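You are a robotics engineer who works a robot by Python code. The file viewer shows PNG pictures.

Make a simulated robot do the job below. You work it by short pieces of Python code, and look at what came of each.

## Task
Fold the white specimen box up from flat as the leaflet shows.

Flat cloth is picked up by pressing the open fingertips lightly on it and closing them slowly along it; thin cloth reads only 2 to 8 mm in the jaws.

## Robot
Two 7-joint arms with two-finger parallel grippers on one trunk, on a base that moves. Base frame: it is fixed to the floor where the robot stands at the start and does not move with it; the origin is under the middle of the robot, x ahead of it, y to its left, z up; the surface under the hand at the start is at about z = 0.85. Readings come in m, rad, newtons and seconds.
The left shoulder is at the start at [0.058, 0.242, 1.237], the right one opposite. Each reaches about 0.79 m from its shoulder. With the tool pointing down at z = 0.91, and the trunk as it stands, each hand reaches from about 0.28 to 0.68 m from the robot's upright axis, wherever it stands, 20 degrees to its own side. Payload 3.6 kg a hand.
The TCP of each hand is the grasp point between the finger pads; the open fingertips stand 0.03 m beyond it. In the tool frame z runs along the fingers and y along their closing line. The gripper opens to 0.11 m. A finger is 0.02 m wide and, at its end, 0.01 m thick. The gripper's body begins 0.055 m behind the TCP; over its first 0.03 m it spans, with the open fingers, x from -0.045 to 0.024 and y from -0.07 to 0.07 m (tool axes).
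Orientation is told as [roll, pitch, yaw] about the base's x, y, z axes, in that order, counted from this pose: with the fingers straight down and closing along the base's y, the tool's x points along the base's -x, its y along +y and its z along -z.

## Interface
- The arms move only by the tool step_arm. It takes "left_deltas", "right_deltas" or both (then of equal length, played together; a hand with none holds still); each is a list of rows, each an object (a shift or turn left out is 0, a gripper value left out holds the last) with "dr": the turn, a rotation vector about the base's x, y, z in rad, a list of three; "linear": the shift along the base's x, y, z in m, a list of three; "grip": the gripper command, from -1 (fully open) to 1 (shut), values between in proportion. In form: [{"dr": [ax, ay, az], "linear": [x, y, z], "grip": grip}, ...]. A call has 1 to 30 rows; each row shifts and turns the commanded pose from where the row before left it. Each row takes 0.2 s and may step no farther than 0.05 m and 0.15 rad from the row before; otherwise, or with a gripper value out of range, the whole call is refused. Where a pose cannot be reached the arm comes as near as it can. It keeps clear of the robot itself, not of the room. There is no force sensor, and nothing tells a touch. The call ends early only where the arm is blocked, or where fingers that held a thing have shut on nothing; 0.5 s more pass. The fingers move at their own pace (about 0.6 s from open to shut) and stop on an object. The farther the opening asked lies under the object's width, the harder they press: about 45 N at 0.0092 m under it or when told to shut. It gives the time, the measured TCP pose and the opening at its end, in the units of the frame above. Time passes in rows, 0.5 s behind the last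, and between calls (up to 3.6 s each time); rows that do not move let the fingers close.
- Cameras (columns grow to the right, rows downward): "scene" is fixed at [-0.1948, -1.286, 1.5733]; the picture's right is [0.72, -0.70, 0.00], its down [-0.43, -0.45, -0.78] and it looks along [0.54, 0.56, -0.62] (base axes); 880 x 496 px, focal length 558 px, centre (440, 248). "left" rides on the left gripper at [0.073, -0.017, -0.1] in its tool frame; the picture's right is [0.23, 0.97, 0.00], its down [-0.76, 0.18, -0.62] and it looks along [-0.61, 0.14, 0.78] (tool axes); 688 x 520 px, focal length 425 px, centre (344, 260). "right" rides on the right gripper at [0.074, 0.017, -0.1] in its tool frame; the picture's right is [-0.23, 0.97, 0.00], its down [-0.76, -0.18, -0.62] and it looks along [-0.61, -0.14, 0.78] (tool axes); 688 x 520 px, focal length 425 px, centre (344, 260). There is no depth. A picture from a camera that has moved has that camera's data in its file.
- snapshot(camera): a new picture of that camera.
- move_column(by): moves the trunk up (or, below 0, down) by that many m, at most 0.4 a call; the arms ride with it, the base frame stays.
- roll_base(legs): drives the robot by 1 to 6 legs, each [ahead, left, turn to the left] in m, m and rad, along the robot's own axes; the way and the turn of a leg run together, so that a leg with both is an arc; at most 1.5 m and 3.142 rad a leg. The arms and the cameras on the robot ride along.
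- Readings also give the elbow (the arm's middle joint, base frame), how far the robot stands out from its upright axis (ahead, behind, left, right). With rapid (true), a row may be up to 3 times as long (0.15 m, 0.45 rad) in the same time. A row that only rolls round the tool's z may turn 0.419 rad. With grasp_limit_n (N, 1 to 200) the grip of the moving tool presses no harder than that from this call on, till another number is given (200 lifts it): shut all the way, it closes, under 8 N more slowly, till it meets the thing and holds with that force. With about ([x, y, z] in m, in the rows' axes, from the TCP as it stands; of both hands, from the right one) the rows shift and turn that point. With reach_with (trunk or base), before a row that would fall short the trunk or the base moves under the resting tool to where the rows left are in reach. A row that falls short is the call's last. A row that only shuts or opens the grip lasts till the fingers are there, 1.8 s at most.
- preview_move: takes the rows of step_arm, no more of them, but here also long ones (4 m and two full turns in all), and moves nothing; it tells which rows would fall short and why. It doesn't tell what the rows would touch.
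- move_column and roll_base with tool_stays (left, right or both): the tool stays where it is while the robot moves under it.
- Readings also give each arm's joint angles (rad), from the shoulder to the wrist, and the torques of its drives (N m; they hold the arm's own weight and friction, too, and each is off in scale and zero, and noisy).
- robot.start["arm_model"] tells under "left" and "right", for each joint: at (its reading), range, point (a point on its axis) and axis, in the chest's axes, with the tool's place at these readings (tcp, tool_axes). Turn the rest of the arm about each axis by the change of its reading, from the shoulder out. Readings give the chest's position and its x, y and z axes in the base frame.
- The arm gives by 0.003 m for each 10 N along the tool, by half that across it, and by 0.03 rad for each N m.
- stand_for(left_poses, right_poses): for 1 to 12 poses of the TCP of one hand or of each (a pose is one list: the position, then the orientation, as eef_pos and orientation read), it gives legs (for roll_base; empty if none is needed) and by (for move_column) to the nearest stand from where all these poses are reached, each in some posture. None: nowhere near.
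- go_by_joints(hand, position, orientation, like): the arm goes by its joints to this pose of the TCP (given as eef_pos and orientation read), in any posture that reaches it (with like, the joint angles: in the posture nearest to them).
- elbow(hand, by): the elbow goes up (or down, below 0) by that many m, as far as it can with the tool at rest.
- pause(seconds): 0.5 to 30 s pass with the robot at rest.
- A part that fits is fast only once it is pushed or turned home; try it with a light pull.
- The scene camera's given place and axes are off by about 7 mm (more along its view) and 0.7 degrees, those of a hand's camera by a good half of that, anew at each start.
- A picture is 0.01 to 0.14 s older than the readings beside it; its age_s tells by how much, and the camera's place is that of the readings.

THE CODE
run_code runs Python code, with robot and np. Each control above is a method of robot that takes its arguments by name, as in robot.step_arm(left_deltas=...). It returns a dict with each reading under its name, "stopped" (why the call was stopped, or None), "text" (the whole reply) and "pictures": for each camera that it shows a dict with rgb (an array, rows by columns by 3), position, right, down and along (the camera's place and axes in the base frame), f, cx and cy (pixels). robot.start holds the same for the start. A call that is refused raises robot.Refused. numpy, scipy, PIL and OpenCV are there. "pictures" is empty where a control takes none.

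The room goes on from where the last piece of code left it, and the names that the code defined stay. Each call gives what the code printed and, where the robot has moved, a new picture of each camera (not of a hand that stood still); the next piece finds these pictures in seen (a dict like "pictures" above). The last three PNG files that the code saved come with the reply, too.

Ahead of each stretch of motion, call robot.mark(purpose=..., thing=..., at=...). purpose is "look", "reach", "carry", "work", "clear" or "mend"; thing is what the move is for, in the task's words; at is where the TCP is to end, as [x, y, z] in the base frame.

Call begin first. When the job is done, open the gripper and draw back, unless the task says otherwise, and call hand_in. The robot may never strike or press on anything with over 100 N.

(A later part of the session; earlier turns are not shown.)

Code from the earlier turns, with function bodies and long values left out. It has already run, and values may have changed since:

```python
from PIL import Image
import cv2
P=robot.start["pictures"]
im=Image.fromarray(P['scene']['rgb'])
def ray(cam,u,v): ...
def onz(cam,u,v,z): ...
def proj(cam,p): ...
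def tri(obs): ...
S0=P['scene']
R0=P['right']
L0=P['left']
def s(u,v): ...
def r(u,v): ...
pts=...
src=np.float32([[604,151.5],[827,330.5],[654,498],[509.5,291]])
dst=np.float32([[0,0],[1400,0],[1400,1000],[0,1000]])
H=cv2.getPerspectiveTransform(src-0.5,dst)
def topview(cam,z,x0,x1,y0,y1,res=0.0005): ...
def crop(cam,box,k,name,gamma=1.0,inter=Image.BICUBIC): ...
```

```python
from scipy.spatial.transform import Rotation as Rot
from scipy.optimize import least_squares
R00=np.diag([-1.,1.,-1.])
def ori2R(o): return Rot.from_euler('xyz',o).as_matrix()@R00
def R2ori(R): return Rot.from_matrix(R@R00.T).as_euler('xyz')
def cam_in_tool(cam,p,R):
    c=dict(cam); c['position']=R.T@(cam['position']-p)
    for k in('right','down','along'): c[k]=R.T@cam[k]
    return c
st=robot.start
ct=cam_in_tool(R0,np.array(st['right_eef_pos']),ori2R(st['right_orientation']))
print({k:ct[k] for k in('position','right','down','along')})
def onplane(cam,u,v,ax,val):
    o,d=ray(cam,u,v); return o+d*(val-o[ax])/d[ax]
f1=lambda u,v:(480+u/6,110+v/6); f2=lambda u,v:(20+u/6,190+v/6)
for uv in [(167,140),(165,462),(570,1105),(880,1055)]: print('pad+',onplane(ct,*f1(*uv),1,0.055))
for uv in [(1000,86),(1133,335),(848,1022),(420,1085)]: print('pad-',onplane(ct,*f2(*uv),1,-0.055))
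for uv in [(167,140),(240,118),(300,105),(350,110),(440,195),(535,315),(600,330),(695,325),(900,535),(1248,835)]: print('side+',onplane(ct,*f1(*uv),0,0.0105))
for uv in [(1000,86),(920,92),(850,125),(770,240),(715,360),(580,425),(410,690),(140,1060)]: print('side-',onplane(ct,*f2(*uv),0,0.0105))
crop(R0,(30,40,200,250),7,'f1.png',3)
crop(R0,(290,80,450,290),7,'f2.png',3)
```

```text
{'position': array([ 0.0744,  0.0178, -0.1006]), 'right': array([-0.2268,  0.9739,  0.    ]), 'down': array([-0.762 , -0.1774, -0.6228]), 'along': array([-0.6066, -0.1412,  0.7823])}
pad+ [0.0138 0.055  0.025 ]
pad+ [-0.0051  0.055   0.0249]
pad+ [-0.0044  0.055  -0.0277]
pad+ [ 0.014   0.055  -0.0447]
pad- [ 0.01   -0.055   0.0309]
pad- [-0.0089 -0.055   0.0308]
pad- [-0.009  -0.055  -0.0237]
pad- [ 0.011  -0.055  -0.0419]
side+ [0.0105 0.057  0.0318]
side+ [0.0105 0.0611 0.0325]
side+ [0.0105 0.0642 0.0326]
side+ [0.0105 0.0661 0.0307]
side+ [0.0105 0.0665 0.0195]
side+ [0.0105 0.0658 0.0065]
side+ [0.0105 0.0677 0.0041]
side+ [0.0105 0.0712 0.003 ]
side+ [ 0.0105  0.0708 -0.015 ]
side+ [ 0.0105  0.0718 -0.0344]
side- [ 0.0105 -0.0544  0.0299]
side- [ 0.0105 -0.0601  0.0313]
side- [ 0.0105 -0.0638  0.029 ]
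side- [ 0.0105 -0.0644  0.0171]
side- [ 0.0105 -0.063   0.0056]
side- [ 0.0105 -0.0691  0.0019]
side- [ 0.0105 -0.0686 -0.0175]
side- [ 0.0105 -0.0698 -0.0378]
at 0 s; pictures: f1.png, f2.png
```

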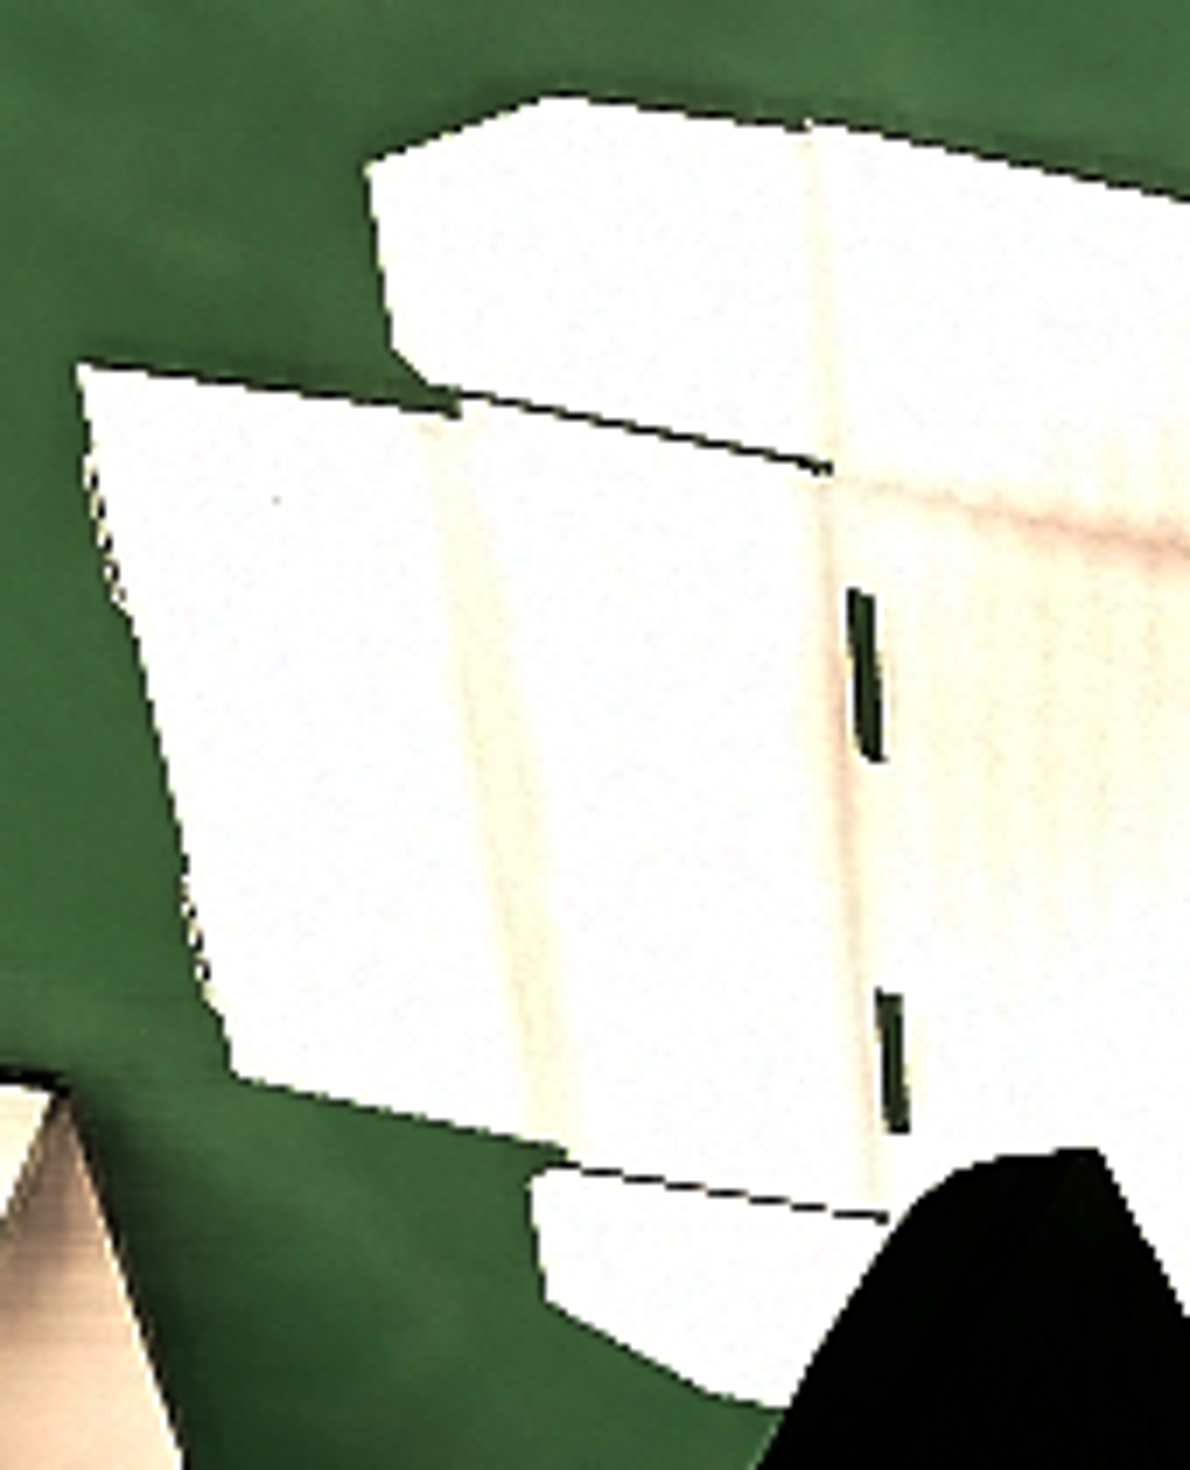

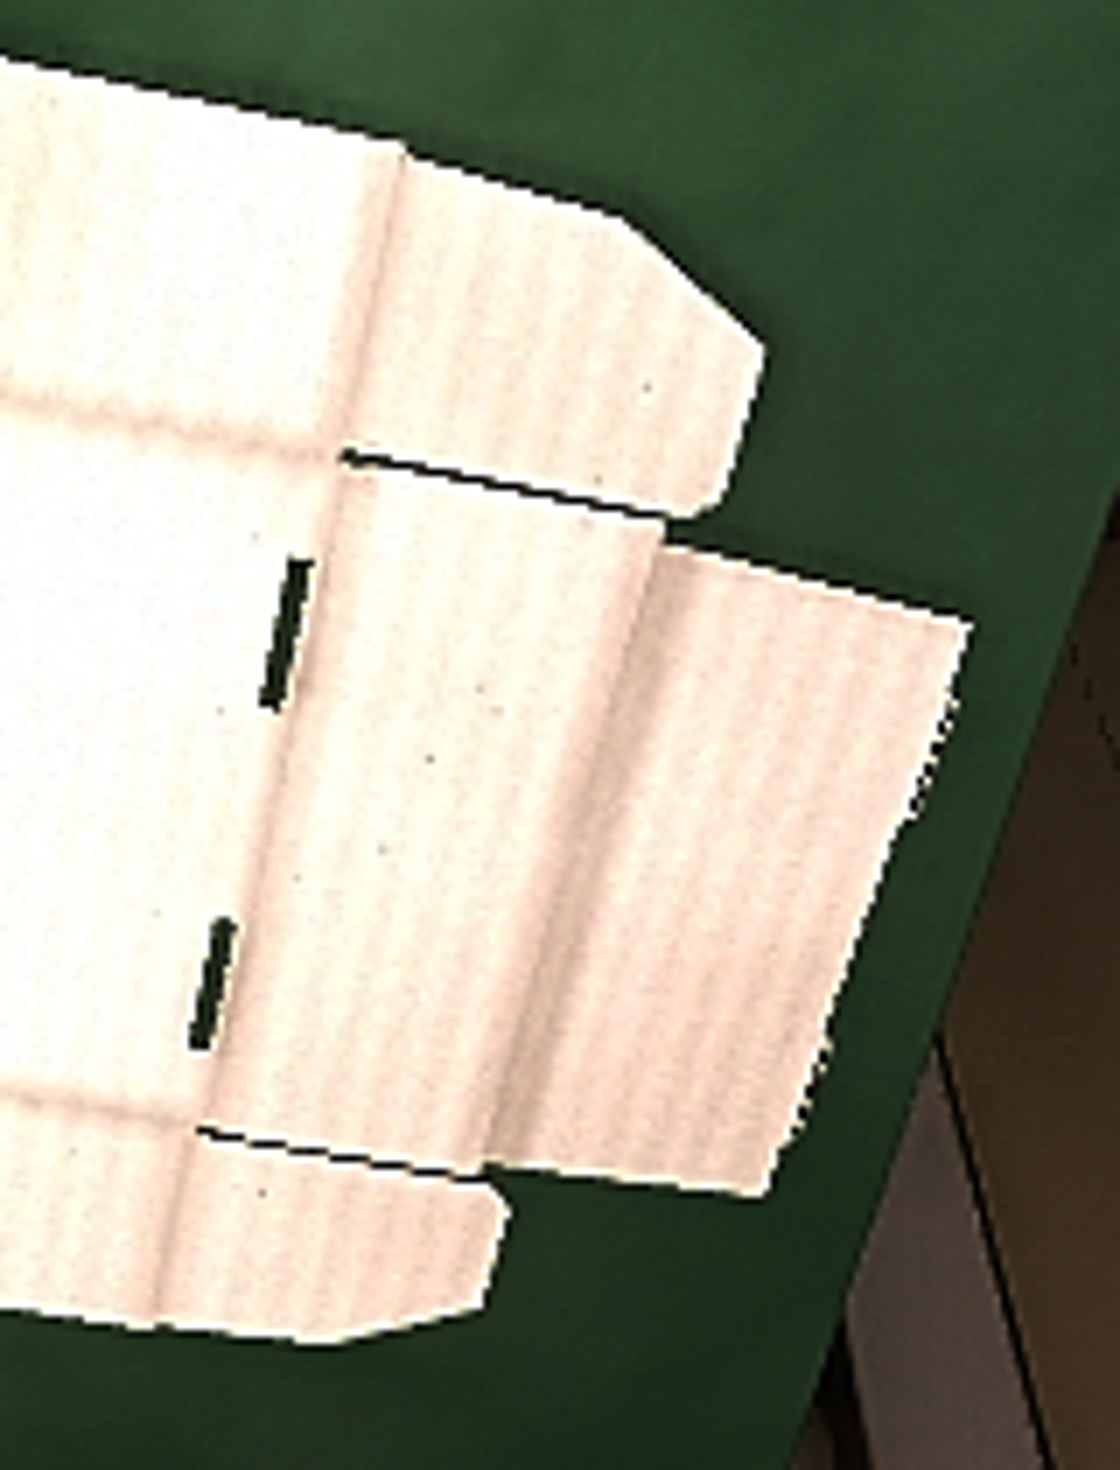

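```python
G=dict(a=0.0625,b=0.094,h=0.047,e1s=0.034,e1t=0.046,e2s=0.056,e2t=0.031,e3t=0.007,e4s=0.05,t0=0.001,ho=0.047,ao=0.062,wb=0.006,hi=0.046,ai=0.059)
ANG={k:0.03 for k in['wN','wF','eNA','eNB','eFA','eFB','oA','oB','bA','bB','iA','iB']}
SX={'N':-1,'F':1};SY={'A':-1,'B':1}
def wallpt(g,an,w,y,t,n=0):
    al=an['w'+w];sx=SX[w]
    return np.array([sx*(g['a']+t*np.cos(al)-n*np.sin(al)),y,t*np.sin(al)+n*np.cos(al)])
def earpt(g,an,w,e,s_,t):
    be=an['e'+w+e]
    return wallpt(g,an,w,SY[e]*(g['b']-g.get('eo',0)+s_*np.cos(be)),t,s_*np.sin(be))
def endpt(g,an,e,x,l1,l2=0,l3=0):
    a1=an['o'+e];a2=a1+an['b'+e];a3=a2+an['i'+e]
    return np.array([x,SY[e]*(g['b']+l1*np.cos(a1)+l2*np.cos(a2)+l3*np.cos(a3)),l1*np.sin(a1)+l2*np.sin(a2)+l3*np.sin(a3)])
def corners(g,an):
    C={}
    for w in'NF':
        for e in'AB':
            k=w+e;sx=SX[w];sy=SY[e]
            C['root'+k]=np.array([sx*g['a'],sy*g['b'],0])
            C['wc'+k]=wallpt(g,an,w,sy*(g['b']-g.get('eo',0)),g['h'])
            C['e0'+k]=earpt(g,an,w,e,0,g['e1t'])
            C['e1'+k]=earpt(g,an,w,e,g['e1s'],g['e1t']);C['e2'+k]=earpt(g,an,w,e,g['e2s'],g['e2t'])
            C['e3'+k]=earpt(g,an,w,e,g['e2s'],g['e3t']);C['e4'+k]=earpt(g,an,w,e,g['e4s'],g['t0']);C['e5'+k]=earpt(g,an,w,e,0,g['t0'])
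            C['oc'+k]=endpt(g,an,e,sx*g['ao'],g['ho']);C['b0'+k]=endpt(g,an,e,sx*g['ai'],g['ho'])
            C['b1'+k]=endpt(g,an,e,sx*g['ai'],g['ho'],g['wb']);C['tip'+k]=endpt(g,an,e,sx*g.get('at',g['ai']),g['ho'],g['wb'],g['hi'])
    return C
def Rz(a): return Rot.from_rotvec([0,0,a]).as_matrix()
def b2w(pose,p): return np.asarray(p)@Rz(pose[3]).T+np.asarray(pose[:3])
def w2b(pose,p): return (np.asarray(p)-np.asarray(pose[:3]))@Rz(pose[3])
def adj(cam,d):
    M=np.stack([cam['right'],cam['down'],cam['along']],1); U,_,Vt=np.linalg.svd(M);M=U@Vt
    M2=M@Rot.from_rotvec(d[3:6]).as_matrix()
    c=dict(cam);c['position']=cam['position']+M@d[:3];c['right'],c['down'],c['along']=M2.T
    return c
a1=lambda u,v:(30+u/7,40+v/7);a2=lambda u,v:(290+u/7,80+v/7)
oR={'wcNA':a1(810,122),'e1NA':a1(548,95),'e2NA':a1(365,165),'e3NA':a1(392,345),'e4NA':a1(430,385),'rootNA':a1(826,468),'ocNA':a1(460,398),'b0NA':a1(462,417),'tipNA':a1(77,363),
'tipFA':a1(235,1076),'b0FA':a1(565,1150),'ocFA':a1(568,1162),'e4FA':a1(550,1166),'e3FA':a1(528,1185),'e2FA':a1(547,1298),'e1FA':a1(708,1392),'rootFA':a1(884,1219),
'wcNB':a2(405,146),'e1NB':a2(622,217),'e2NB':a2(766,348),'e3NB':a2(720,500),'e4NB':a2(685,519),'rootNB':a2(345,457),'ocNB':a2(665,521),'b0NB':a2(662,541),'tipNB':a2(972,622),
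'tipFB':a2(765,1197),'b0FB':a2(485,1163),'ocFB':a2(480,1176),'e4FB':a2(490,1184),'e3FB':a2(511,1210),'e2FB':a2(483,1305),'e1FB':a2(335,1346),'wcFB':a2(153,1328),'rootFB':a2(201,1130)}
oS={k:s(*v) for k,v in {'wcNA':(335,872),'e1NA':(378,948),'e2NA':(470,1010),'e3NA':(562,990),'e4NA':(578,968),'rootNA':(514,832),'tipNA':(668,1098),
'tipFA':(1122,989),'e4FA':(1068,864),'e3FA':(1100,867),'e2FA':(1184,848),'e1FA':(1193,762),'wcFA':(1148,686),'rootFA':(988,730),
'wcNB':(157,445),'e1NB':(135,372),'e2NB':(163,322),'e3NB':(237,307),'e4NB':(266,317),'rootNB':(311,411),'tipNB':(243,226),
'tipFB':(607,157),'e4FB':(680,237),'e3FB':(695,222),'e2FB':(765,210),'e1FB':(838,245),'wcFB':(888,303),'rootFB':(736,331)}.items()}
gk=list(G);ak=list(ANG)
def unpack(x):
    g=dict(zip(gk,x[:len(gk)]));an=dict(zip(ak,x[len(gk):len(gk)+12]));r_=x[len(gk)+12:]
    return g,an,r_[:4],r_[4:10],r_[10:16]
def res(x):
    g,an,pose,dS,dR=unpack(x);C=corners(g,an);o=[]
    for cam,ob,sg in((adj(S0,dS),oS,0.5),(adj(R0,dR),oR,0.4)):
        for k,uv in ob.items(): o+=list((proj(cam,b2w(pose,C[k]))-uv)/sg)
    o+=list(dS[:3]/0.006)+list(dS[3:]/0.009)+list(dR[:3]/0.003)+list(dR[3:]/0.005)+[(pose[2]-0.852)/0.004]
    o+=[(an['bA']-an['iA'])/0.02,(an['bB']-an['iB'])/0.02]
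    return np.array(o)
x0=np.r_[[G[k] for k in gk],[ANG[k] for k in ak],[0.458,-0.596,0.852,np.radians(-25)],np.zeros(12)]
sol=least_squares(res,x0);g,an,pose,dS,dR=unpack(sol.x)
sd=np.sqrt(np.diag(np.linalg.inv(sol.jac.T@sol.jac)));sg_,sa,sp,_,_=unpack(sd)
print(np.sqrt(np.mean(sol.fun**2)));print({k:round(v*1000,1) for k,v in g.items()})
print({k:(round(np.degrees(v),1),round(np.degrees(sa[k]),1)) for k,v in an.items()});print(pose,sp,np.degrees(pose[3]),dS,dR)
print({k:round(v[2]*1000,1) for k,v in corners(g,an).items() if k[:2] in('wc','e2','ti','e1')})
```

```text
1.0717775075184384
{'a': np.float64(62.7), 'b': np.float64(94.8), 'h': np.float64(45.6), 'e1s': np.float64(32.1), 'e1t': np.float64(42.6), 'e2s': np.float64(57.0), 'e2t': np.float64(28.5), 'e3t': np.float64(5.5), 'e4s': np.float64(52.6), 't0': np.float64(0.8), 'ho': np.float64(49.8), 'ao': np.float64(62.2), 'wb': np.float64(33.6), 'hi': np.float64(16.5), 'ai': np.float64(57.7)}
{'wN': (np.float64(-0.5), np.float64(0.8)), 'wF': (np.float64(0.2), np.float64(0.7)), 'eNA': (np.float64(0.1), np.float64(0.6)), 'eNB': (np.float64(0.5), np.float64(0.8)), 'eFA': (np.float64(-0.9), np.float64(0.6)), 'eFB': (np.float64(-0.2), np.float64(0.7)), 'oA': (np.float64(-0.8), np.float64(0.7)), 'oB': (np.float64(-0.1), np.float64(0.8)), 'bA': (np.float64(0.5), np.float64(19231.8)), 'bB': (np.float64(0.3), np.float64(12072.2)), 'iA': (np.float64(0.5), np.float64(19231.8)), 'iB': (np.float64(0.3), np.float64(12072.2))}
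[ 0.4561 -0.5961  0.8496 -0.4385] [0.0035 0.0031 0.0029 0.0039] -25.12558301308431 [ 0.0007  0.0047  0.0044 -0.0081 -0.0094 -0.0007] [-0.      0.0017 -0.0024  0.0076  0.0003  0.004 ]
{'wcNA': np.float64(-0.4), 'e1NA': np.float64(-0.3), 'e2NA': np.float64(-0.1), 'tipNA': np.float64(-0.8), 'wcNB': np.float64(-0.4), 'e1NB': np.float64(-0.1), 'e2NB': np.float64(0.3), 'tipNB': np.float64(0.2), 'wcFA': np.float64(0.2), 'e1FA': np.float64(-0.4), 'e2FA': np.float64(-0.8), 'tipFA': np.float64(-0.8), 'wcFB': np.float64(0.2), 'e1FB': np.float64(0.0), 'e2FB': np.float64(-0.1), 'tipFB': np.float64(0.2)}
at 0 s; pictures: none, as the robot has not moved
```

```python
Sc=adj(S0,dS);Rc=adj(R0,dR);BOX=pose.copy()
for n,uv,z in[('tab FL',(297.5,204),0.848),('tab BL',(511,160.5),0.848),('tab F',(391,495),0.848),('leaf bl',(509.5,291),0.85),('leaf br',(654,497),0.85),('tab BR',(783,447),0.848)]:
    p=onz(Sc,*uv,z);print(n,p,w2b(BOX,p))
for n,uv,z in[('wheel1',(135,458),0.06),('wheel2',(265,425),0.06),('w2 out',(285,415),0.06),('w1 out',(103,452),0.06),('body',(272,385),0.2),('body',(100,410),0.2),('body',(190,440),0.15),('bin',(30,310),0)]:
    p=onz(Sc,*uv,z);print(n,p,np.hypot(*p[:2]))
for n,uv in[('leaf corner',(38,195)),('leaf back',(77,315)),('tab edge',(499,0)),('tab edge',(392,320)),('tab back',(190,340))]:
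    print(n,w2b(BOX,onz(Rc,*uv,0.848)))
print('robot in box frame',w2b(BOX,[0,0,0]))
print(proj(Sc,R0['position']),proj(Sc,L0['position']))
def boxcam(cam,pose=None):
    pose=BOX if pose is None else pose
    return cam_in_tool(cam,np.array(pose[:3]),Rz(pose[3]))
Sb=boxcam(Sc)
print('leaf top',onplane(Sb,604,151.5,1,-0.225))
for X in(0.1,0.15,0.2,0.25,0.3): print('shelf',X,onplane(Sb,530,0,0,X),onplane(Sb,880,190,0,X),onplane(Sb,705,112,0,X))
crop(S0,(100,0,420,160),5,'f1.png',0.7)
crop(S0,(60,200,420,496),4,'f2.png',0.7)
```

```text
tab FL [ 0.2941 -0.2982  0.848 ] [-0.2731  0.201  -0.0016]
tab BL [ 0.7912 -0.508   0.848 ] [ 0.266   0.222  -0.0016]
tab F [ 0.0116 -0.9708  0.848 ] [-0.2433 -0.528  -0.0016]
leaf bl [ 0.421 -0.823  0.85 ] [ 0.0646 -0.2203  0.0004]
leaf br [ 0.2589 -1.2129  0.85  ] [ 0.0834 -0.6422  0.0004]
tab BR [ 0.4575 -1.3012  0.848 ] [ 0.3007 -0.6378 -0.0016]
wheel1 [-0.2352 -0.018   0.06  ] 0.2358499983780974
wheel2 [ 0.0981 -0.1841  0.06  ] 0.20857120580782199
w2 out [ 0.1619 -0.1956  0.06  ] 0.2538930387563838
w1 out [-0.2965  0.0676  0.06  ] 0.3041429838646199
body [ 0.1564 -0.1787  0.2   ] 0.23749891574558507
body [-0.2469  0.0869  0.2   ] 0.26177748162119
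body [-0.0984 -0.1456  0.15  ] 0.17575105043025602
bin [-0.2945  0.9669  0.    ] 1.0107056000291061
leaf corner [ 0.0647 -0.2238 -0.0016]
leaf back [ 0.2572 -0.214  -0.0016]
tab edge [-0.2168  0.2029 -0.0016]
tab edge [ 0.1772  0.2201 -0.0016]
tab back [ 0.2785 -0.0601 -0.0016]
robot in box frame [-0.666   0.346  -0.8496]
[287.9602  33.8366] [189.2071   2.6557]
leaf top [ 0.2075 -0.225   0.2701]
shelf 0.1 [ 0.1    -0.1271  0.4868] [ 0.1    -0.6854  0.5016] [ 0.1    -0.5104  0.4824]
shelf 0.15 [ 0.15   -0.0293  0.4576] [ 0.15   -0.6582  0.4744] [ 0.15   -0.4611  0.4527]
shelf 0.2 [0.2    0.0685 0.4285] [ 0.2    -0.631   0.4471] [ 0.2    -0.4117  0.423 ]
shelf 0.25 [0.25   0.1663 0.3994] [ 0.25   -0.6037  0.4199] [ 0.25   -0.3624  0.3933]
shelf 0.3 [0.3    0.2641 0.3702] [ 0.3    -0.5765  0.3926] [ 0.3    -0.3131  0.3636]
at 0 s; pictures: f1.png, f2.png
```

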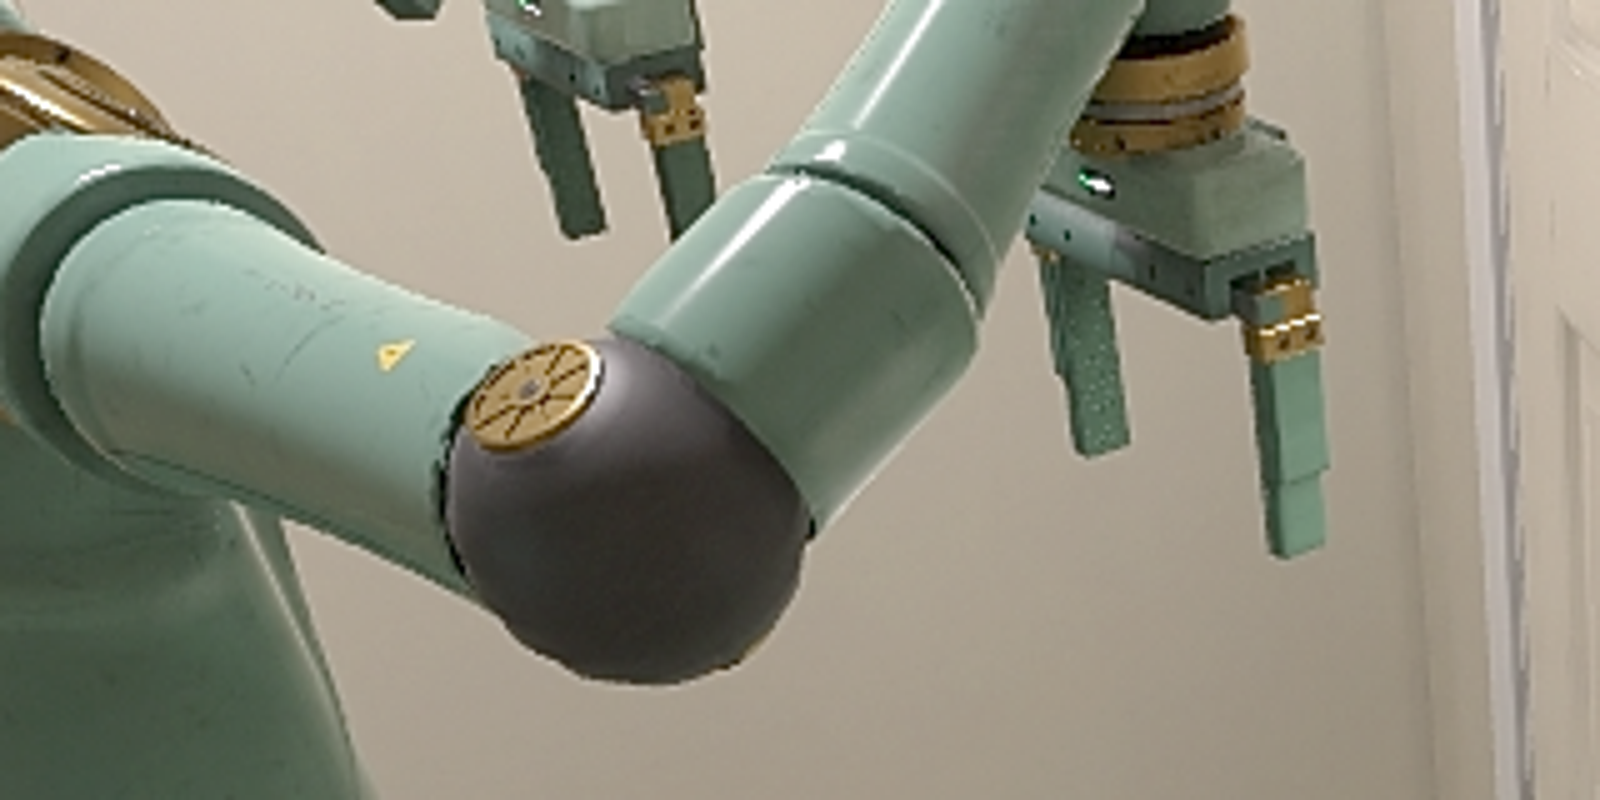

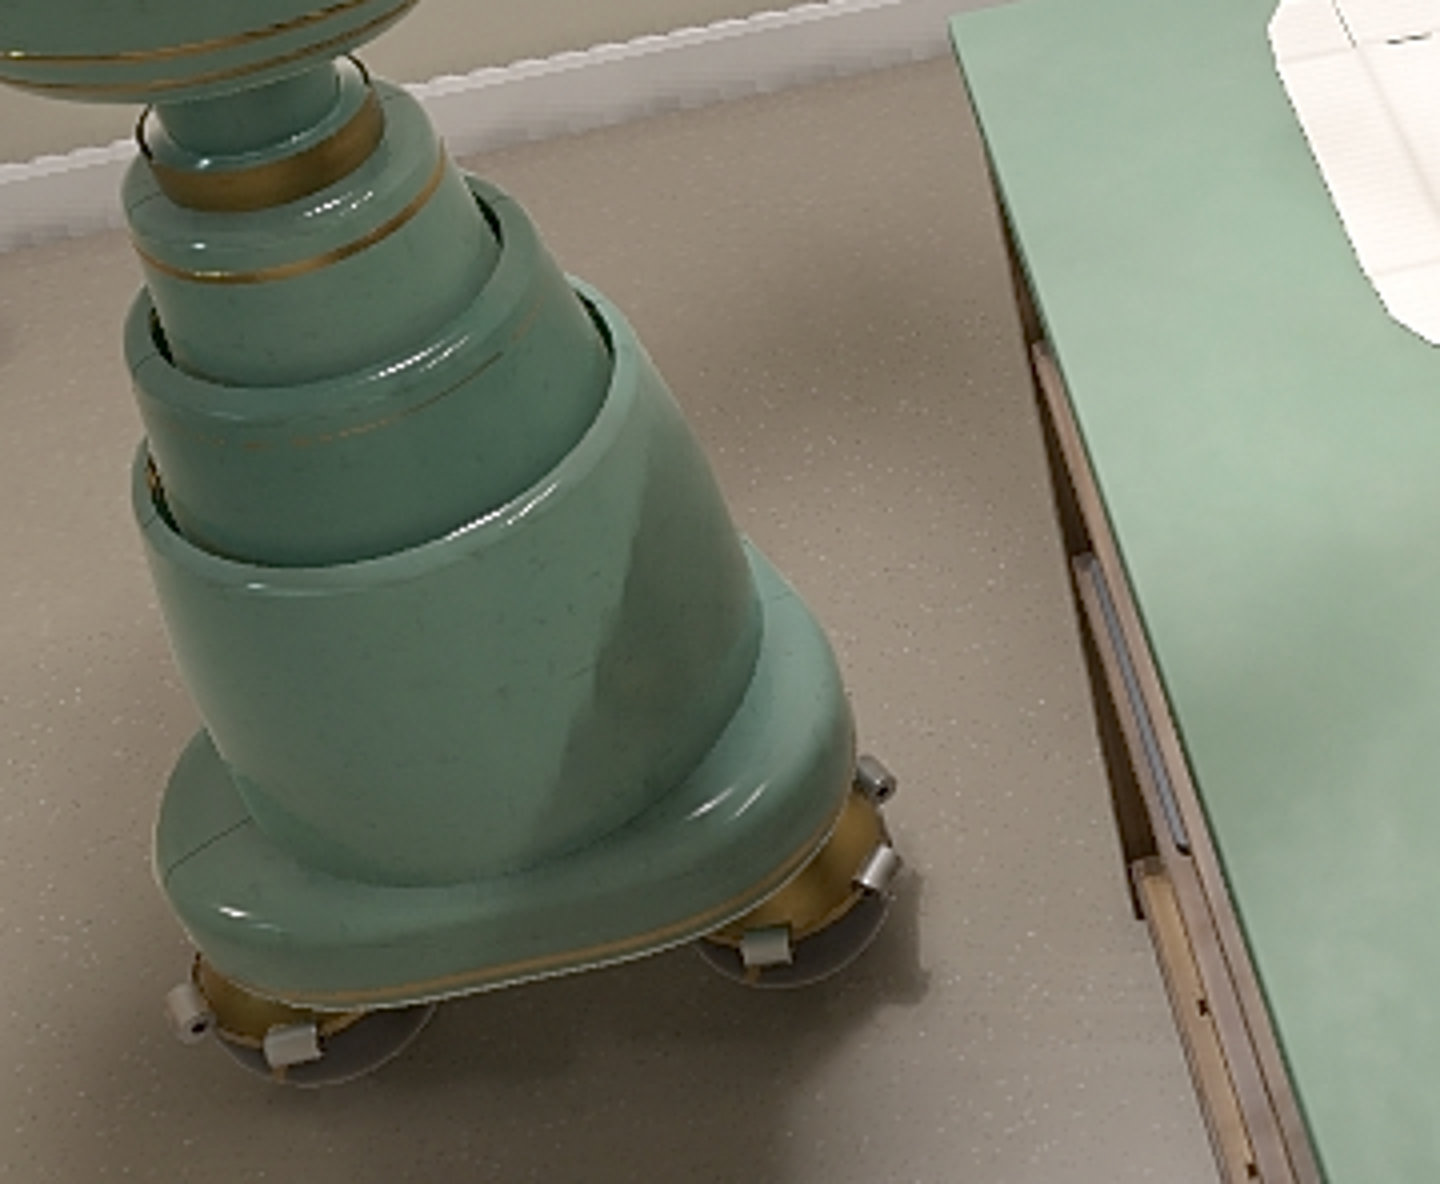

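```python
print('foot',w2b(BOX,onz(Sc,345,430,0)))
for z in(0.1,0.15,0.2,0.3): print('drawer',z,w2b(BOX,onz(Sc,342,417,z)),w2b(BOX,onz(Sc,365,495,z)))
AM=robot.start['arm_model']
def fk(side,q):
    m=AM[side];R=np.eye(3);t=np.zeros(3);pts=[];axs=[]
    for i in range(7):
        p=np.array(m['point'][i]);a=np.array(m['axis'][i]);a=a/np.linalg.norm(a)
        pts.append(R@p+t);axs.append(R@a)
        Ri=Rot.from_rotvec(a*(q[i]-m['at'][i])).as_matrix()
        t=R@(p-Ri@p)+t;R=R@Ri
    return R@np.array(m['tcp'])+t,R@np.array(m['tool_axes']).T,np.array(pts),np.array(axs)
def ik(side,p,R,q0,w=0.003):
    lo,hi=np.array(AM[side]['range']).T
    def f(q):
        pp,RR,_,_=fk(side,q)
        return np.r_[pp-p,0.2*Rot.from_matrix(RR@R.T).as_rotvec(),w*(q-q0)]
    s_=least_squares(f,np.clip(q0,lo+1e-3,hi-1e-3),bounds=(lo,hi));return s_.x,np.linalg.norm(s_.fun[:6])
def Rx(a): return Rot.from_rotvec([a,0,0]).as_matrix()
def Ry(a): return Rot.from_rotvec([0,a,0]).as_matrix()
rad=np.radians
def HR(yaw,rx=0,ry=0): return Ry(rad(ry))@Rx(rad(rx))@Rz(rad(yaw))@R00   # hand orientation in the box frame
Cax=np.array(st['chest axes']).T;Cp=np.array(st['chest position'])
for D,dz in[(0.50,0),(0.50,-0.08),(0.48,-0.05)]:
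  print('D',D,dz)
  for side,seq in[('right',[((-0.055,-0.04,0.03),HR(90)),((0.055,-0.04,0.03),HR(90)),((0.08,-0.13,0.04),HR(90)),((0,-0.05,0.03),HR(90,20)),((0,-0.14,0.03),HR(0)),((0,-0.08,0.1),HR(0))]),
                ('left',[((0,0.06,0.03),HR(-90,-20)),((0.08,0.13,0.04),HR(-90)),((-0.08,0.13,0.04),HR(-90)),((0,0.14,0.03),HR(0)),((0,0.08,0.1),HR(0))])]:
    q=np.array(st[side+'_joint angles'])
    for p,R in seq:
        pw=np.array(p)+[D,0,0.85]
        q,e=ik(side,Cax.T@(pw-Cp-[0,0,dz]),Cax.T@R,q)
        el=Cax@fk(side,q)[2][3]+Cp+[0,0,dz]-[D,0,0.85]
        print(side,p,np.round(q,2),round(e,4),np.round(el,2))
```

```text
foot [-0.2669  0.1652 -0.8496]
drawer 0.1 [-0.2688  0.1445 -0.7496] [-0.2556 -0.1177 -0.7496]
drawer 0.15 [-0.2697  0.1089 -0.6996] [-0.257  -0.1443 -0.6996]
drawer 0.2 [-0.2706  0.0733 -0.6496] [-0.2584 -0.171  -0.6496]
drawer 0.3 [-0.2724  0.002  -0.5496] [-0.2611 -0.2244 -0.5496]
D 0.5 0
right (-0.055, -0.04, 0.03) [ 0.88  0.2  -1.04  1.56  1.58 -2.26  0.3 ] 0.0002 [-0.21 -0.28  0.17]
right (0.055, -0.04, 0.03) [ 1.1   0.01 -1.    0.94  1.43 -1.97 -0.18] 0.0001 [-0.17 -0.22  0.23]
right (0.08, -0.13, 0.04) [ 1.1   0.18 -0.93  0.99  1.48 -1.99 -0.31] 0.0 [-0.17 -0.27  0.23]
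right (0, -0.05, 0.03) [ 0.86  0.27 -0.87  1.42  1.54 -1.83 -0.2 ] 0.0 [-0.22 -0.3   0.18]
right (0, -0.14, 0.03) [ 0.96  0.4  -1.01  1.48  1.61 -2.09  1.56] 0.0001 [-0.21 -0.34  0.2 ]
right (0, -0.08, 0.1) [ 1.15  0.3  -1.11  1.49  1.83 -2.23  1.81] 0.0 [-0.17 -0.31  0.24]
left (0, 0.06, 0.03) [ 1.33  0.44 -1.63  1.44  1.82 -1.22 -0.28] 0.0002 [-0.17  0.35  0.29]
left (0.08, 0.13, 0.04) [ 1.44  0.27 -1.69  0.99  1.93 -1.54 -0.37] 0.0001 [-0.14  0.3   0.31]
left (-0.08, 0.13, 0.04) [ 1.45  0.58 -1.81  1.84  1.73 -1.53  0.2 ] 0.0001 [-0.17  0.39  0.32]
left (0, 0.14, 0.03) [ 1.51  0.47 -1.87  1.48  1.85 -1.4   1.46] 0.0001 [-0.16  0.36  0.33]
left (0, 0.08, 0.1) [ 1.65  0.34 -1.85  1.49  2.02 -1.52  1.6 ] 0.0 [-0.14  0.32  0.37]
D 0.5 -0.08
right (-0.055, -0.04, 0.03) [ 0.91  0.13 -0.87  1.68  2.05 -2.86  0.77] 0.0001 [-0.2  -0.26  0.1 ]
right (0.055, -0.04, 0.03) [ 1.11 -0.02 -0.79  1.09  1.56 -2.37  0.05] 0.0001 [-0.17 -0.22  0.16]
right (0.08, -0.13, 0.04) [ 1.12  0.15 -0.71  1.12  1.62 -2.41 -0.07] 0.0 [-0.17 -0.27  0.16]
right (0, -0.05, 0.03) [ 0.87  0.18 -0.65  1.55  1.7  -2.26  0.06] 0.0 [-0.21 -0.28  0.1 ]
right (0, -0.14, 0.03) [ 1.11  0.45 -1.03  1.59  1.89 -2.29  1.78] 0.0001 [-0.19 -0.35  0.16]
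right (0, -0.08, 0.1) [ 1.34  0.33 -1.15  1.55  2.11 -2.36  1.98] 0.0 [-0.15 -0.32  0.22]
left (0, 0.06, 0.03) [ 1.41  0.49 -1.5   1.56  1.92 -1.43 -0.13] 0.0002 [-0.16  0.36  0.23]
left (0.08, 0.13, 0.04) [ 1.54  0.33 -1.59  1.12  2.02 -1.75 -0.23] 0.0001 [-0.14  0.32  0.27]
left (-0.08, 0.13, 0.04) [ 1.58  0.62 -1.71  1.95  1.95 -1.71  0.29] 0.0001 [-0.17  0.4   0.28]
left (0, 0.14, 0.03) [ 1.68  0.51 -1.86  1.59  2.02 -1.53  1.53] 0.0001 [-0.16  0.37  0.3 ]
left (0, 0.08, 0.1) [ 1.82  0.36 -1.83  1.55  2.21 -1.64  1.64] 0.0 [-0.14  0.33  0.34]
D 0.48 -0.05
right (-0.055, -0.04, 0.03) [ 0.78  0.11 -0.84  1.73  1.93 -2.86  0.73] 0.0002 [-0.21 -0.26  0.11]
right (0.055, -0.04, 0.03) [ 1.01 -0.01 -0.77  1.18  1.5  -2.37  0.06] 0.0001 [-0.16 -0.22  0.16]
right (0.08, -0.13, 0.04) [ 1.01  0.16 -0.68  1.22  1.57 -2.41 -0.06] 0.0 [-0.16 -0.27  0.16]
right (0, -0.05, 0.03) [ 0.75  0.17 -0.62  1.61  1.61 -2.25  0.03] 0.0 [-0.22 -0.28  0.1 ]
right (0, -0.14, 0.03) [ 0.97  0.44 -0.95  1.66  1.8  -2.33  1.79] 0.0002 [-0.19 -0.35  0.16]
right (0, -0.08, 0.1) [ 1.22  0.34 -1.1   1.63  2.05 -2.4   2.03] 0.0 [-0.14 -0.32  0.21]
left (0, 0.06, 0.03) [ 1.39  0.51 -1.58  1.62  1.85 -1.32 -0.12] 0.0002 [-0.15  0.37  0.26]
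left (0.08, 0.13, 0.04) [ 1.52  0.37 -1.66  1.22  1.98 -1.65 -0.2 ] 0.0001 [-0.12  0.33  0.29]
left (-0.08, 0.13, 0.04) [ 1.54  0.63 -1.77  1.99  1.84 -1.63  0.32] 0.0001 [-0.16  0.4   0.3 ]
left (0, 0.14, 0.03) [ 1.63  0.53 -1.88  1.66  1.93 -1.47  1.57] 0.0001 [-0.14  0.38  0.32]
left (0, 0.08, 0.1) [ 1.78  0.39 -1.85  1.63  2.12 -1.57  1.69] 0.0 [-0.12  0.33  0.36]
at 0 s; pictures: none, as the robot has not moved
```

```python
tgt=b2w(BOX,[-0.52,0,0])[:2]-np.array(st['robot x, y, heading'][:2]);h0=st['robot x, y, heading'][2];th=BOX[3]-h0
tgt=Rz(-h0)[:2,:2]@tgt
V=np.array([[np.sin(th),-(1-np.cos(th))],[1-np.cos(th),np.sin(th)]])/th
leg=np.r_[np.linalg.solve(V,tgt),th];print(leg)
robot.mark(purpose='reach',thing='white specimen box',at=[float(v) for v in b2w(BOX,[-0.52+0.342,-0.456,0.316])])
LOG=[st]
out=robot.roll_base(legs=[[float(v) for v in leg]]);LOG.append(out)
print(out['text']);print(list(out['pictures']))
print(w2b(BOX,list(out['robot x, y, heading'][:2])+[0]))
```

```text
[ 0.0683 -0.3747 -0.4365]
t: 3.0
left_eef_pos: [0.2988, -0.528, 1.1323]
left_orientation: [0.002, 0.004, -0.438]
left_opening: 0.1099
left_joint angles: [2.096, 0.208, -1.698, 1.915, 2.461, -1.684, 2.161]
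left_joint torques: [12.13, 2.15, 5.85, -2.12, 0.08, -0.03, 0.09]
left_elbow: [0.4172, -0.2645, 1.36]
right_eef_pos: [0.1025, -0.93, 1.1654]
right_orientation: [0.001, 0.003, -0.435]
right_opening: 0.1101
right_joint angles: [0.967, 1.522, -0.433, 1.997, 2.789, -2.601, 1.552]
right_joint torques: [7.7, 9.71, 5.91, -0.64, 0.01, 0.07, -0.06]
right_elbow: [-0.1617, -0.9135, 1.2372]
trunk travel left (down, up): [-0.352, 0.411]
robot x, y, heading: [-0.0146, -0.3688, -0.438]
stands out: [0.422, 0.307, 0.334, 0.618]
chest position: [0.0212, -0.3887, 1.2383]
chest axes: [[0.9006, -0.4216, -0.1055], [0.424, 0.9056, 0.001], [0.0952, -0.0457, 0.9944]]
[]
[-0.5226  0.0059 -0.8496]
at 3 s; pictures: scene, right, left
```

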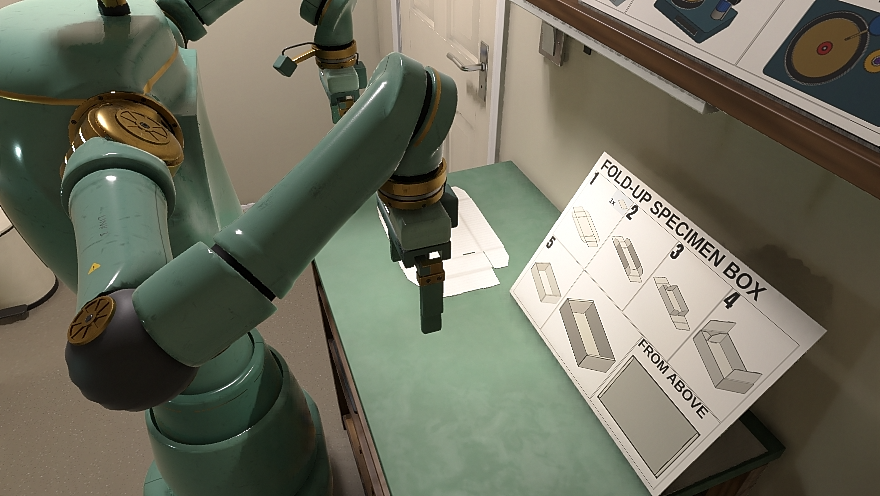

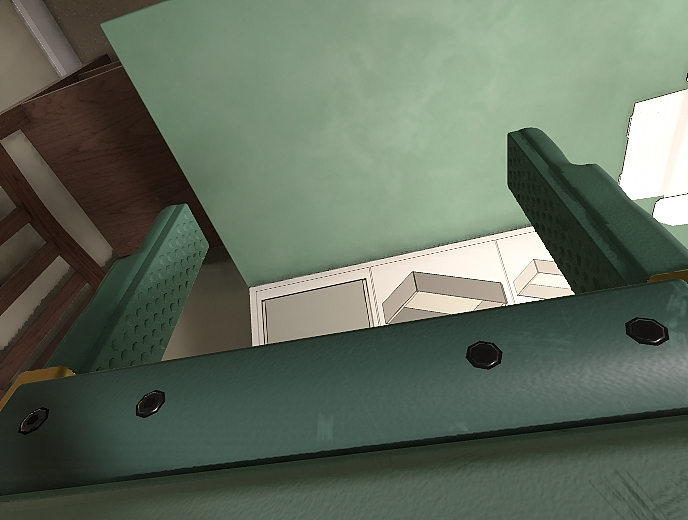

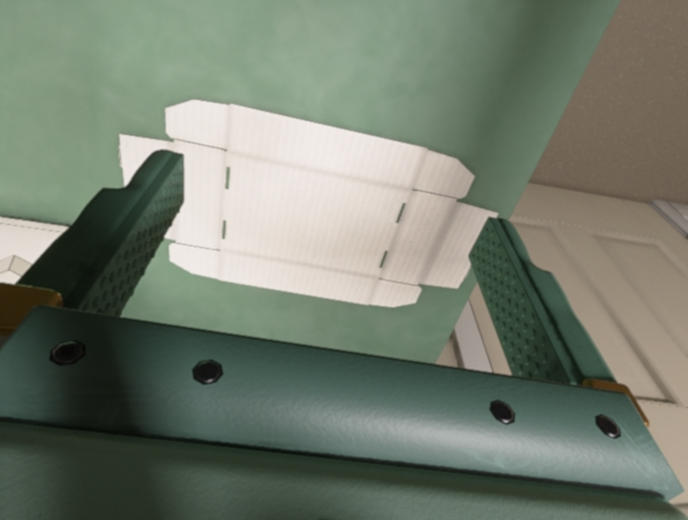

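```python
S1,R1,L1=seen['scene'],seen['right'],seen['left']
def state(o,side): return np.array(o[side+'_eef_pos']),ori2R(o[side+'_orientation'])
for i in range(2):
    o=robot.snapshot(camera='left');print(o['left_eef_pos'],o['left_orientation'],o['left_joint torques'],o['right_joint torques'],o['t'])
for c,oo,sd_ in[(L0,st,'left'),(L1,o,'left'),(R0,st,'right'),(R1,o,'right')]:
    ct=cam_in_tool(c,*state(oo,sd_));print(sd_,[ct[k] for k in('position','right','down','along')])
REF=BOX.copy()      # fixed work frame
RB=Rz(REF[3])
TIP=np.array([0,0,0.03])
def tipstate(o,side):
    p,R=state(o,side);return w2b(REF,p+R@TIP),RB.T@R
CMD={sd_:[*tipstate(o,sd_),0.11] for sd_ in('left','right')}
def g2c(w): return float(np.clip(1-2*w/0.11,-1,1))
def interp(a,b,n,ease=False):
    rv=Rot.from_matrix(b[1]@a[1].T).as_rotvec();o=[]
    for i in range(1,n+1):
        f=i/n
        if ease: f=0.5*f+0.5*(0.5-0.5*np.cos(np.pi*f))
        o.append([np.asarray(a[0])+(np.asarray(b[0])-np.asarray(a[0]))*f,Rot.from_rotvec(rv*f).as_matrix()@a[1],a[2]+(b[2]-a[2])*f])
    return o
def path(side,*segs,start=None):
    cur=start or CMD[side];o=[]
    for sg in segs:
        p,R,w,n=sg[:4]
        nx=[cur[0] if p is None else np.array(p,float),cur[1] if R is None else R,cur[2] if w is None else w]
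        o+=interp(cur,nx,n,len(sg)>4);cur=nx
    return o
def rows(side,pl):
    cur=CMD[side];o=[]
    for p,R,w in pl:
        d=(p-R@TIP)-(cur[0]-cur[1]@TIP);rv=Rot.from_matrix(R@cur[1].T).as_rotvec()
        row={'linear':[float(v) for v in RB@d],'dr':[float(v) for v in RB@rv]}
        if abs(w-cur[2])>1e-9: row['grip']=g2c(w)
        o.append(row);cur=[p,R,w]
    return o
def report(o):
    print('t',o['t'],'stopped',o['stopped'])
    for sd_ in('left','right'):
        p,R=tipstate(o,sd_)
        print(sd_,'tip',np.round(p*1000,1),'err',np.round((p-CMD[sd_][0])*1000,1),'roterr deg',np.round(np.degrees(Rot.from_matrix(R@CMD[sd_][1].T).as_rotvec()),2),'open',o[sd_+'_opening'],'q',np.round(o[sd_+'_joint angles'],2),'tq',o[sd_+'_joint torques'])
def go(L=None,R=None,preview=False,**kw):
    n=max(len(L or[]),len(R or[]));a={}
    for sd_,pl in(('left',L),('right',R)):
        if pl: a[sd_+'_deltas']=rows(sd_,pl+[pl[-1]]*(n-len(pl)))
    if preview:
        o=robot.preview_move(**a);print(o['text']);return o
    o=robot.step_arm(**a,**kw);LOG.append(o)
    for sd_,pl in(('left',L),('right',R)):
        if pl: CMD[sd_]=list(pl[-1])
    report(o)
    if o['stopped']: print(o['text'])
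    return o
print(CMD)
pL=path('left',((0,0.055,0.03),HR(-90,-20),0.02,15,1))
pR=path('right',((-0.058,-0.045,0.025),HR(90,0,-2),None,15,1))
go(pL,pR,preview=True)
```

```text
Traceback (most recent call last):
  File "code9", line 5, in <module>
    o=robot.snapshot(camera='left');print(o['left_eef_pos'],o['left_orientation'],o['left_joint torques'],o['right_joint torques'],o['t'])
                                          ~^^^^^^^^^^^^^^^^
KeyError: 'left_eef_pos'
at 3 s; pictures: none, as the robot has not moved
```

```python
print(o.keys(),o['text']);o=LOG[-1]
for c,oo,sd_ in[(L0,st,'left'),(L1,o,'left'),(R0,st,'right'),(R1,o,'right')]:
    ct=cam_in_tool(c,*state(oo,sd_));print(sd_,[ct[k] for k in('position','right','down','along')])
REF=BOX.copy()      # fixed work frame
RB=Rz(REF[3])
TIP=np.array([0,0,0.03])
def tipstate(o,side):
    p,R=state(o,side);return w2b(REF,p+R@TIP),RB.T@R
CMD={sd_:[*tipstate(o,sd_),0.11] for sd_ in('left','right')}
def g2c(w): return float(np.clip(1-2*w/0.11,-1,1))
def interp(a,b,n,ease=False):
    rv=Rot.from_matrix(b[1]@a[1].T).as_rotvec();o=[]
    for i in range(1,n+1):
        f=i/n
        if ease: f=0.5*f+0.5*(0.5-0.5*np.cos(np.pi*f))
        o.append([np.asarray(a[0])+(np.asarray(b[0])-np.asarray(a[0]))*f,Rot.from_rotvec(rv*f).as_matrix()@a[1],a[2]+(b[2]-a[2])*f])
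    return o
def path(side,*segs,start=None):
    cur=start or CMD[side];o=[]
    for sg in segs:
        p,R,w,n=sg[:4]
        nx=[cur[0] if p is None else np.array(p,float),cur[1] if R is None else R,cur[2] if w is None else w]
        o+=interp(cur,nx,n,len(sg)>4);cur=nx
    return o
def rows(side,pl):
    cur=CMD[side];o=[]
    for p,R,w in pl:
        d=(p-R@TIP)-(cur[0]-cur[1]@TIP);rv=Rot.from_matrix(R@cur[1].T).as_rotvec()
        row={'linear':[float(v) for v in RB@d],'dr':[float(v) for v in RB@rv]}
        if abs(w-cur[2])>1e-9: row['grip']=g2c(w)
        o.append(row);cur=[p,R,w]
    return o
def report(o):
    print('t',o['t'],'stopped',o['stopped'])
    for sd_ in('left','right'):
        p,R=tipstate(o,sd_)
        print(sd_,'tip',np.round(p*1000,1),'err',np.round((p-CMD[sd_][0])*1000,1),'roterr deg',np.round(np.degrees(Rot.from_matrix(R@CMD[sd_][1].T).as_rotvec()),2),'open',o[sd_+'_opening'],'q',np.round(o[sd_+'_joint angles'],2),'tq',o[sd_+'_joint torques'])
def go(L=None,R=None,preview=False,**kw):
    n=max(len(L or[]),len(R or[]));a={}
    for sd_,pl in(('left',L),('right',R)):
        if pl: a[sd_+'_deltas']=rows(sd_,pl+[pl[-1]]*(n-len(pl)))
    if preview:
        o=robot.preview_move(**a);print(o['text']);return o
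    o=robot.step_arm(**a,**kw);LOG.append(o)
    for sd_,pl in(('left',L),('right',R)):
        if pl: CMD[sd_]=list(pl[-1])
    report(o)
    if o['stopped']: print(o['text'])
    return o
print(CMD)
pL=path('left',((0,0.055,0.03),HR(-90,-20),0.02,15,1))
pR=path('right',((-0.058,-0.045,0.025),HR(90,0,-2),None,15,1))
go(pL,pR,preview=True)
crop(S1,(250,0,480,350),4,'f1.png',0.7)
```

```text
dict_keys(['stopped', 'text', 'taken', 'pictures']) taken
left [array([ 0.0715, -0.0171, -0.1013]), array([ 0.2276,  0.9738, -0.0004]), array([-0.761 ,  0.1777, -0.624 ]), array([-0.6074,  0.1423,  0.7815])]
left [array([ 0.0728, -0.0189, -0.1003]), array([0.2274, 0.9738, 0.0004]), array([-0.7604,  0.1779, -0.6246]), array([-0.6083,  0.1417,  0.781 ])]
right [array([ 0.0744,  0.0178, -0.1006]), array([-0.2268,  0.9739,  0.    ]), array([-0.762 , -0.1774, -0.6228]), array([-0.6066, -0.1412,  0.7823])]
right [array([ 0.0743,  0.0186, -0.0989]), array([-0.23  ,  0.9732,  0.0012]), array([-0.7602, -0.1788, -0.6247]), array([-0.6077, -0.1446,  0.7809])]
{'left': [array([-0.1714, -0.0051,  0.2527]), array([[-1.    , -0.0005, -0.004 ],
       [-0.0005,  1.    ,  0.002 ],
       [ 0.004 ,  0.002 , -1.    ]]), 0.11], 'right': [array([-0.1784, -0.4524,  0.2858]), array([[-1.    , -0.0035, -0.003 ],
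       [-0.0035,  1.    ,  0.001 ],
       [ 0.003 ,  0.001 , -1.    ]]), 0.11]}
every row is in reach
at 3 s; pictures: scene, f1.png
```

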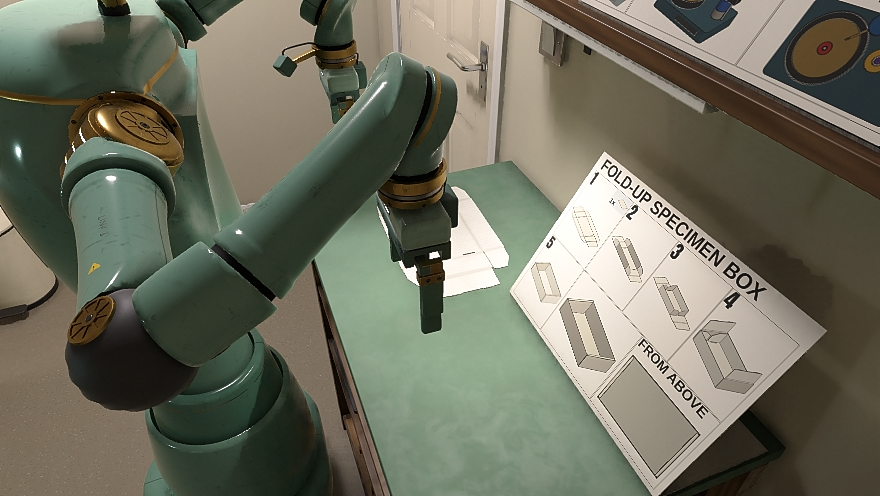

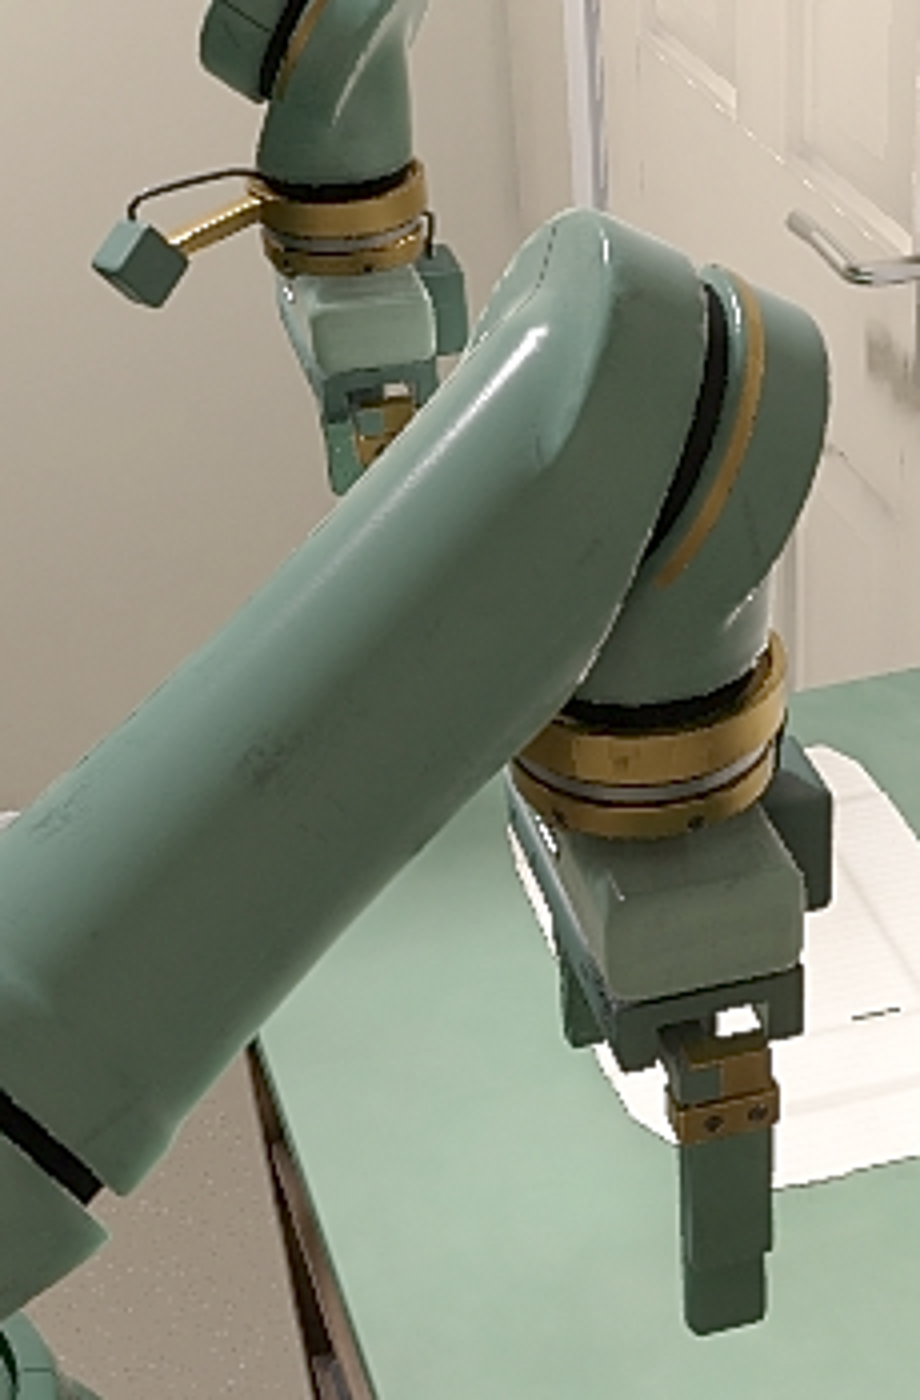

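```python
for c,oo in[(L0,st),(L1,LOG[-1]),(R0,st),(R1,LOG[-1])]:
    b=oo['robot x, y, heading'];ct=cam_in_tool(c,np.array([b[0],b[1],0]),Rz(b[2]));print([ct[k] for k in('position','right','down','along')])
for i in range(2):
    c=robot.snapshot(camera='left')['pictures']['left'];print([c[k] for k in('position','right','down','along')])
print([L1[k] for k in('position','right','down','along')])
crop(L1,(110,90,290,300),7,'f1.png',1.5)
crop(L1,(350,130,530,320),7,'f2.png',1.5)
```

```text
[array([ 0.2759, -0.0284,  1.2338]), array([-0.2295,  0.9733, -0.0006]), array([0.7606, 0.1798, 0.6238]), array([ 0.6071,  0.1427, -0.7816])]
[array([ 0.2789, -0.0304,  1.2329]), array([-0.2274,  0.9738,  0.0025]), array([0.7629, 0.1766, 0.6219]), array([ 0.6052,  0.1433, -0.7831])]
[array([ 0.2682, -0.44  ,  1.2664]), array([ 0.2249,  0.9744, -0.001 ]), array([ 0.7624, -0.1753,  0.623 ]), array([ 0.6069, -0.1408, -0.7822])]
[array([ 0.27  , -0.4402,  1.2645]), array([ 0.2271,  0.9738, -0.0009]), array([ 0.7626, -0.1772,  0.6222]), array([ 0.6058, -0.142 , -0.7829])]
[array([ 0.2251, -0.5146,  1.2329]), array([0.2071, 0.9783, 0.0025]), array([ 0.7658, -0.1636,  0.6219]), array([ 0.6088, -0.1269, -0.7831])]
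[array([ 0.2251, -0.5146,  1.2329]), array([0.2071, 0.9783, 0.0025]), array([ 0.7658, -0.1636,  0.6219]), array([ 0.6088, -0.1269, -0.7831])]
[array([ 0.2251, -0.5146,  1.2329]), array([0.2071, 0.9783, 0.0025]), array([ 0.7658, -0.1636,  0.6219]), array([ 0.6088, -0.1269, -0.7831])]
at 3 s; pictures: f1.png, f2.png
```

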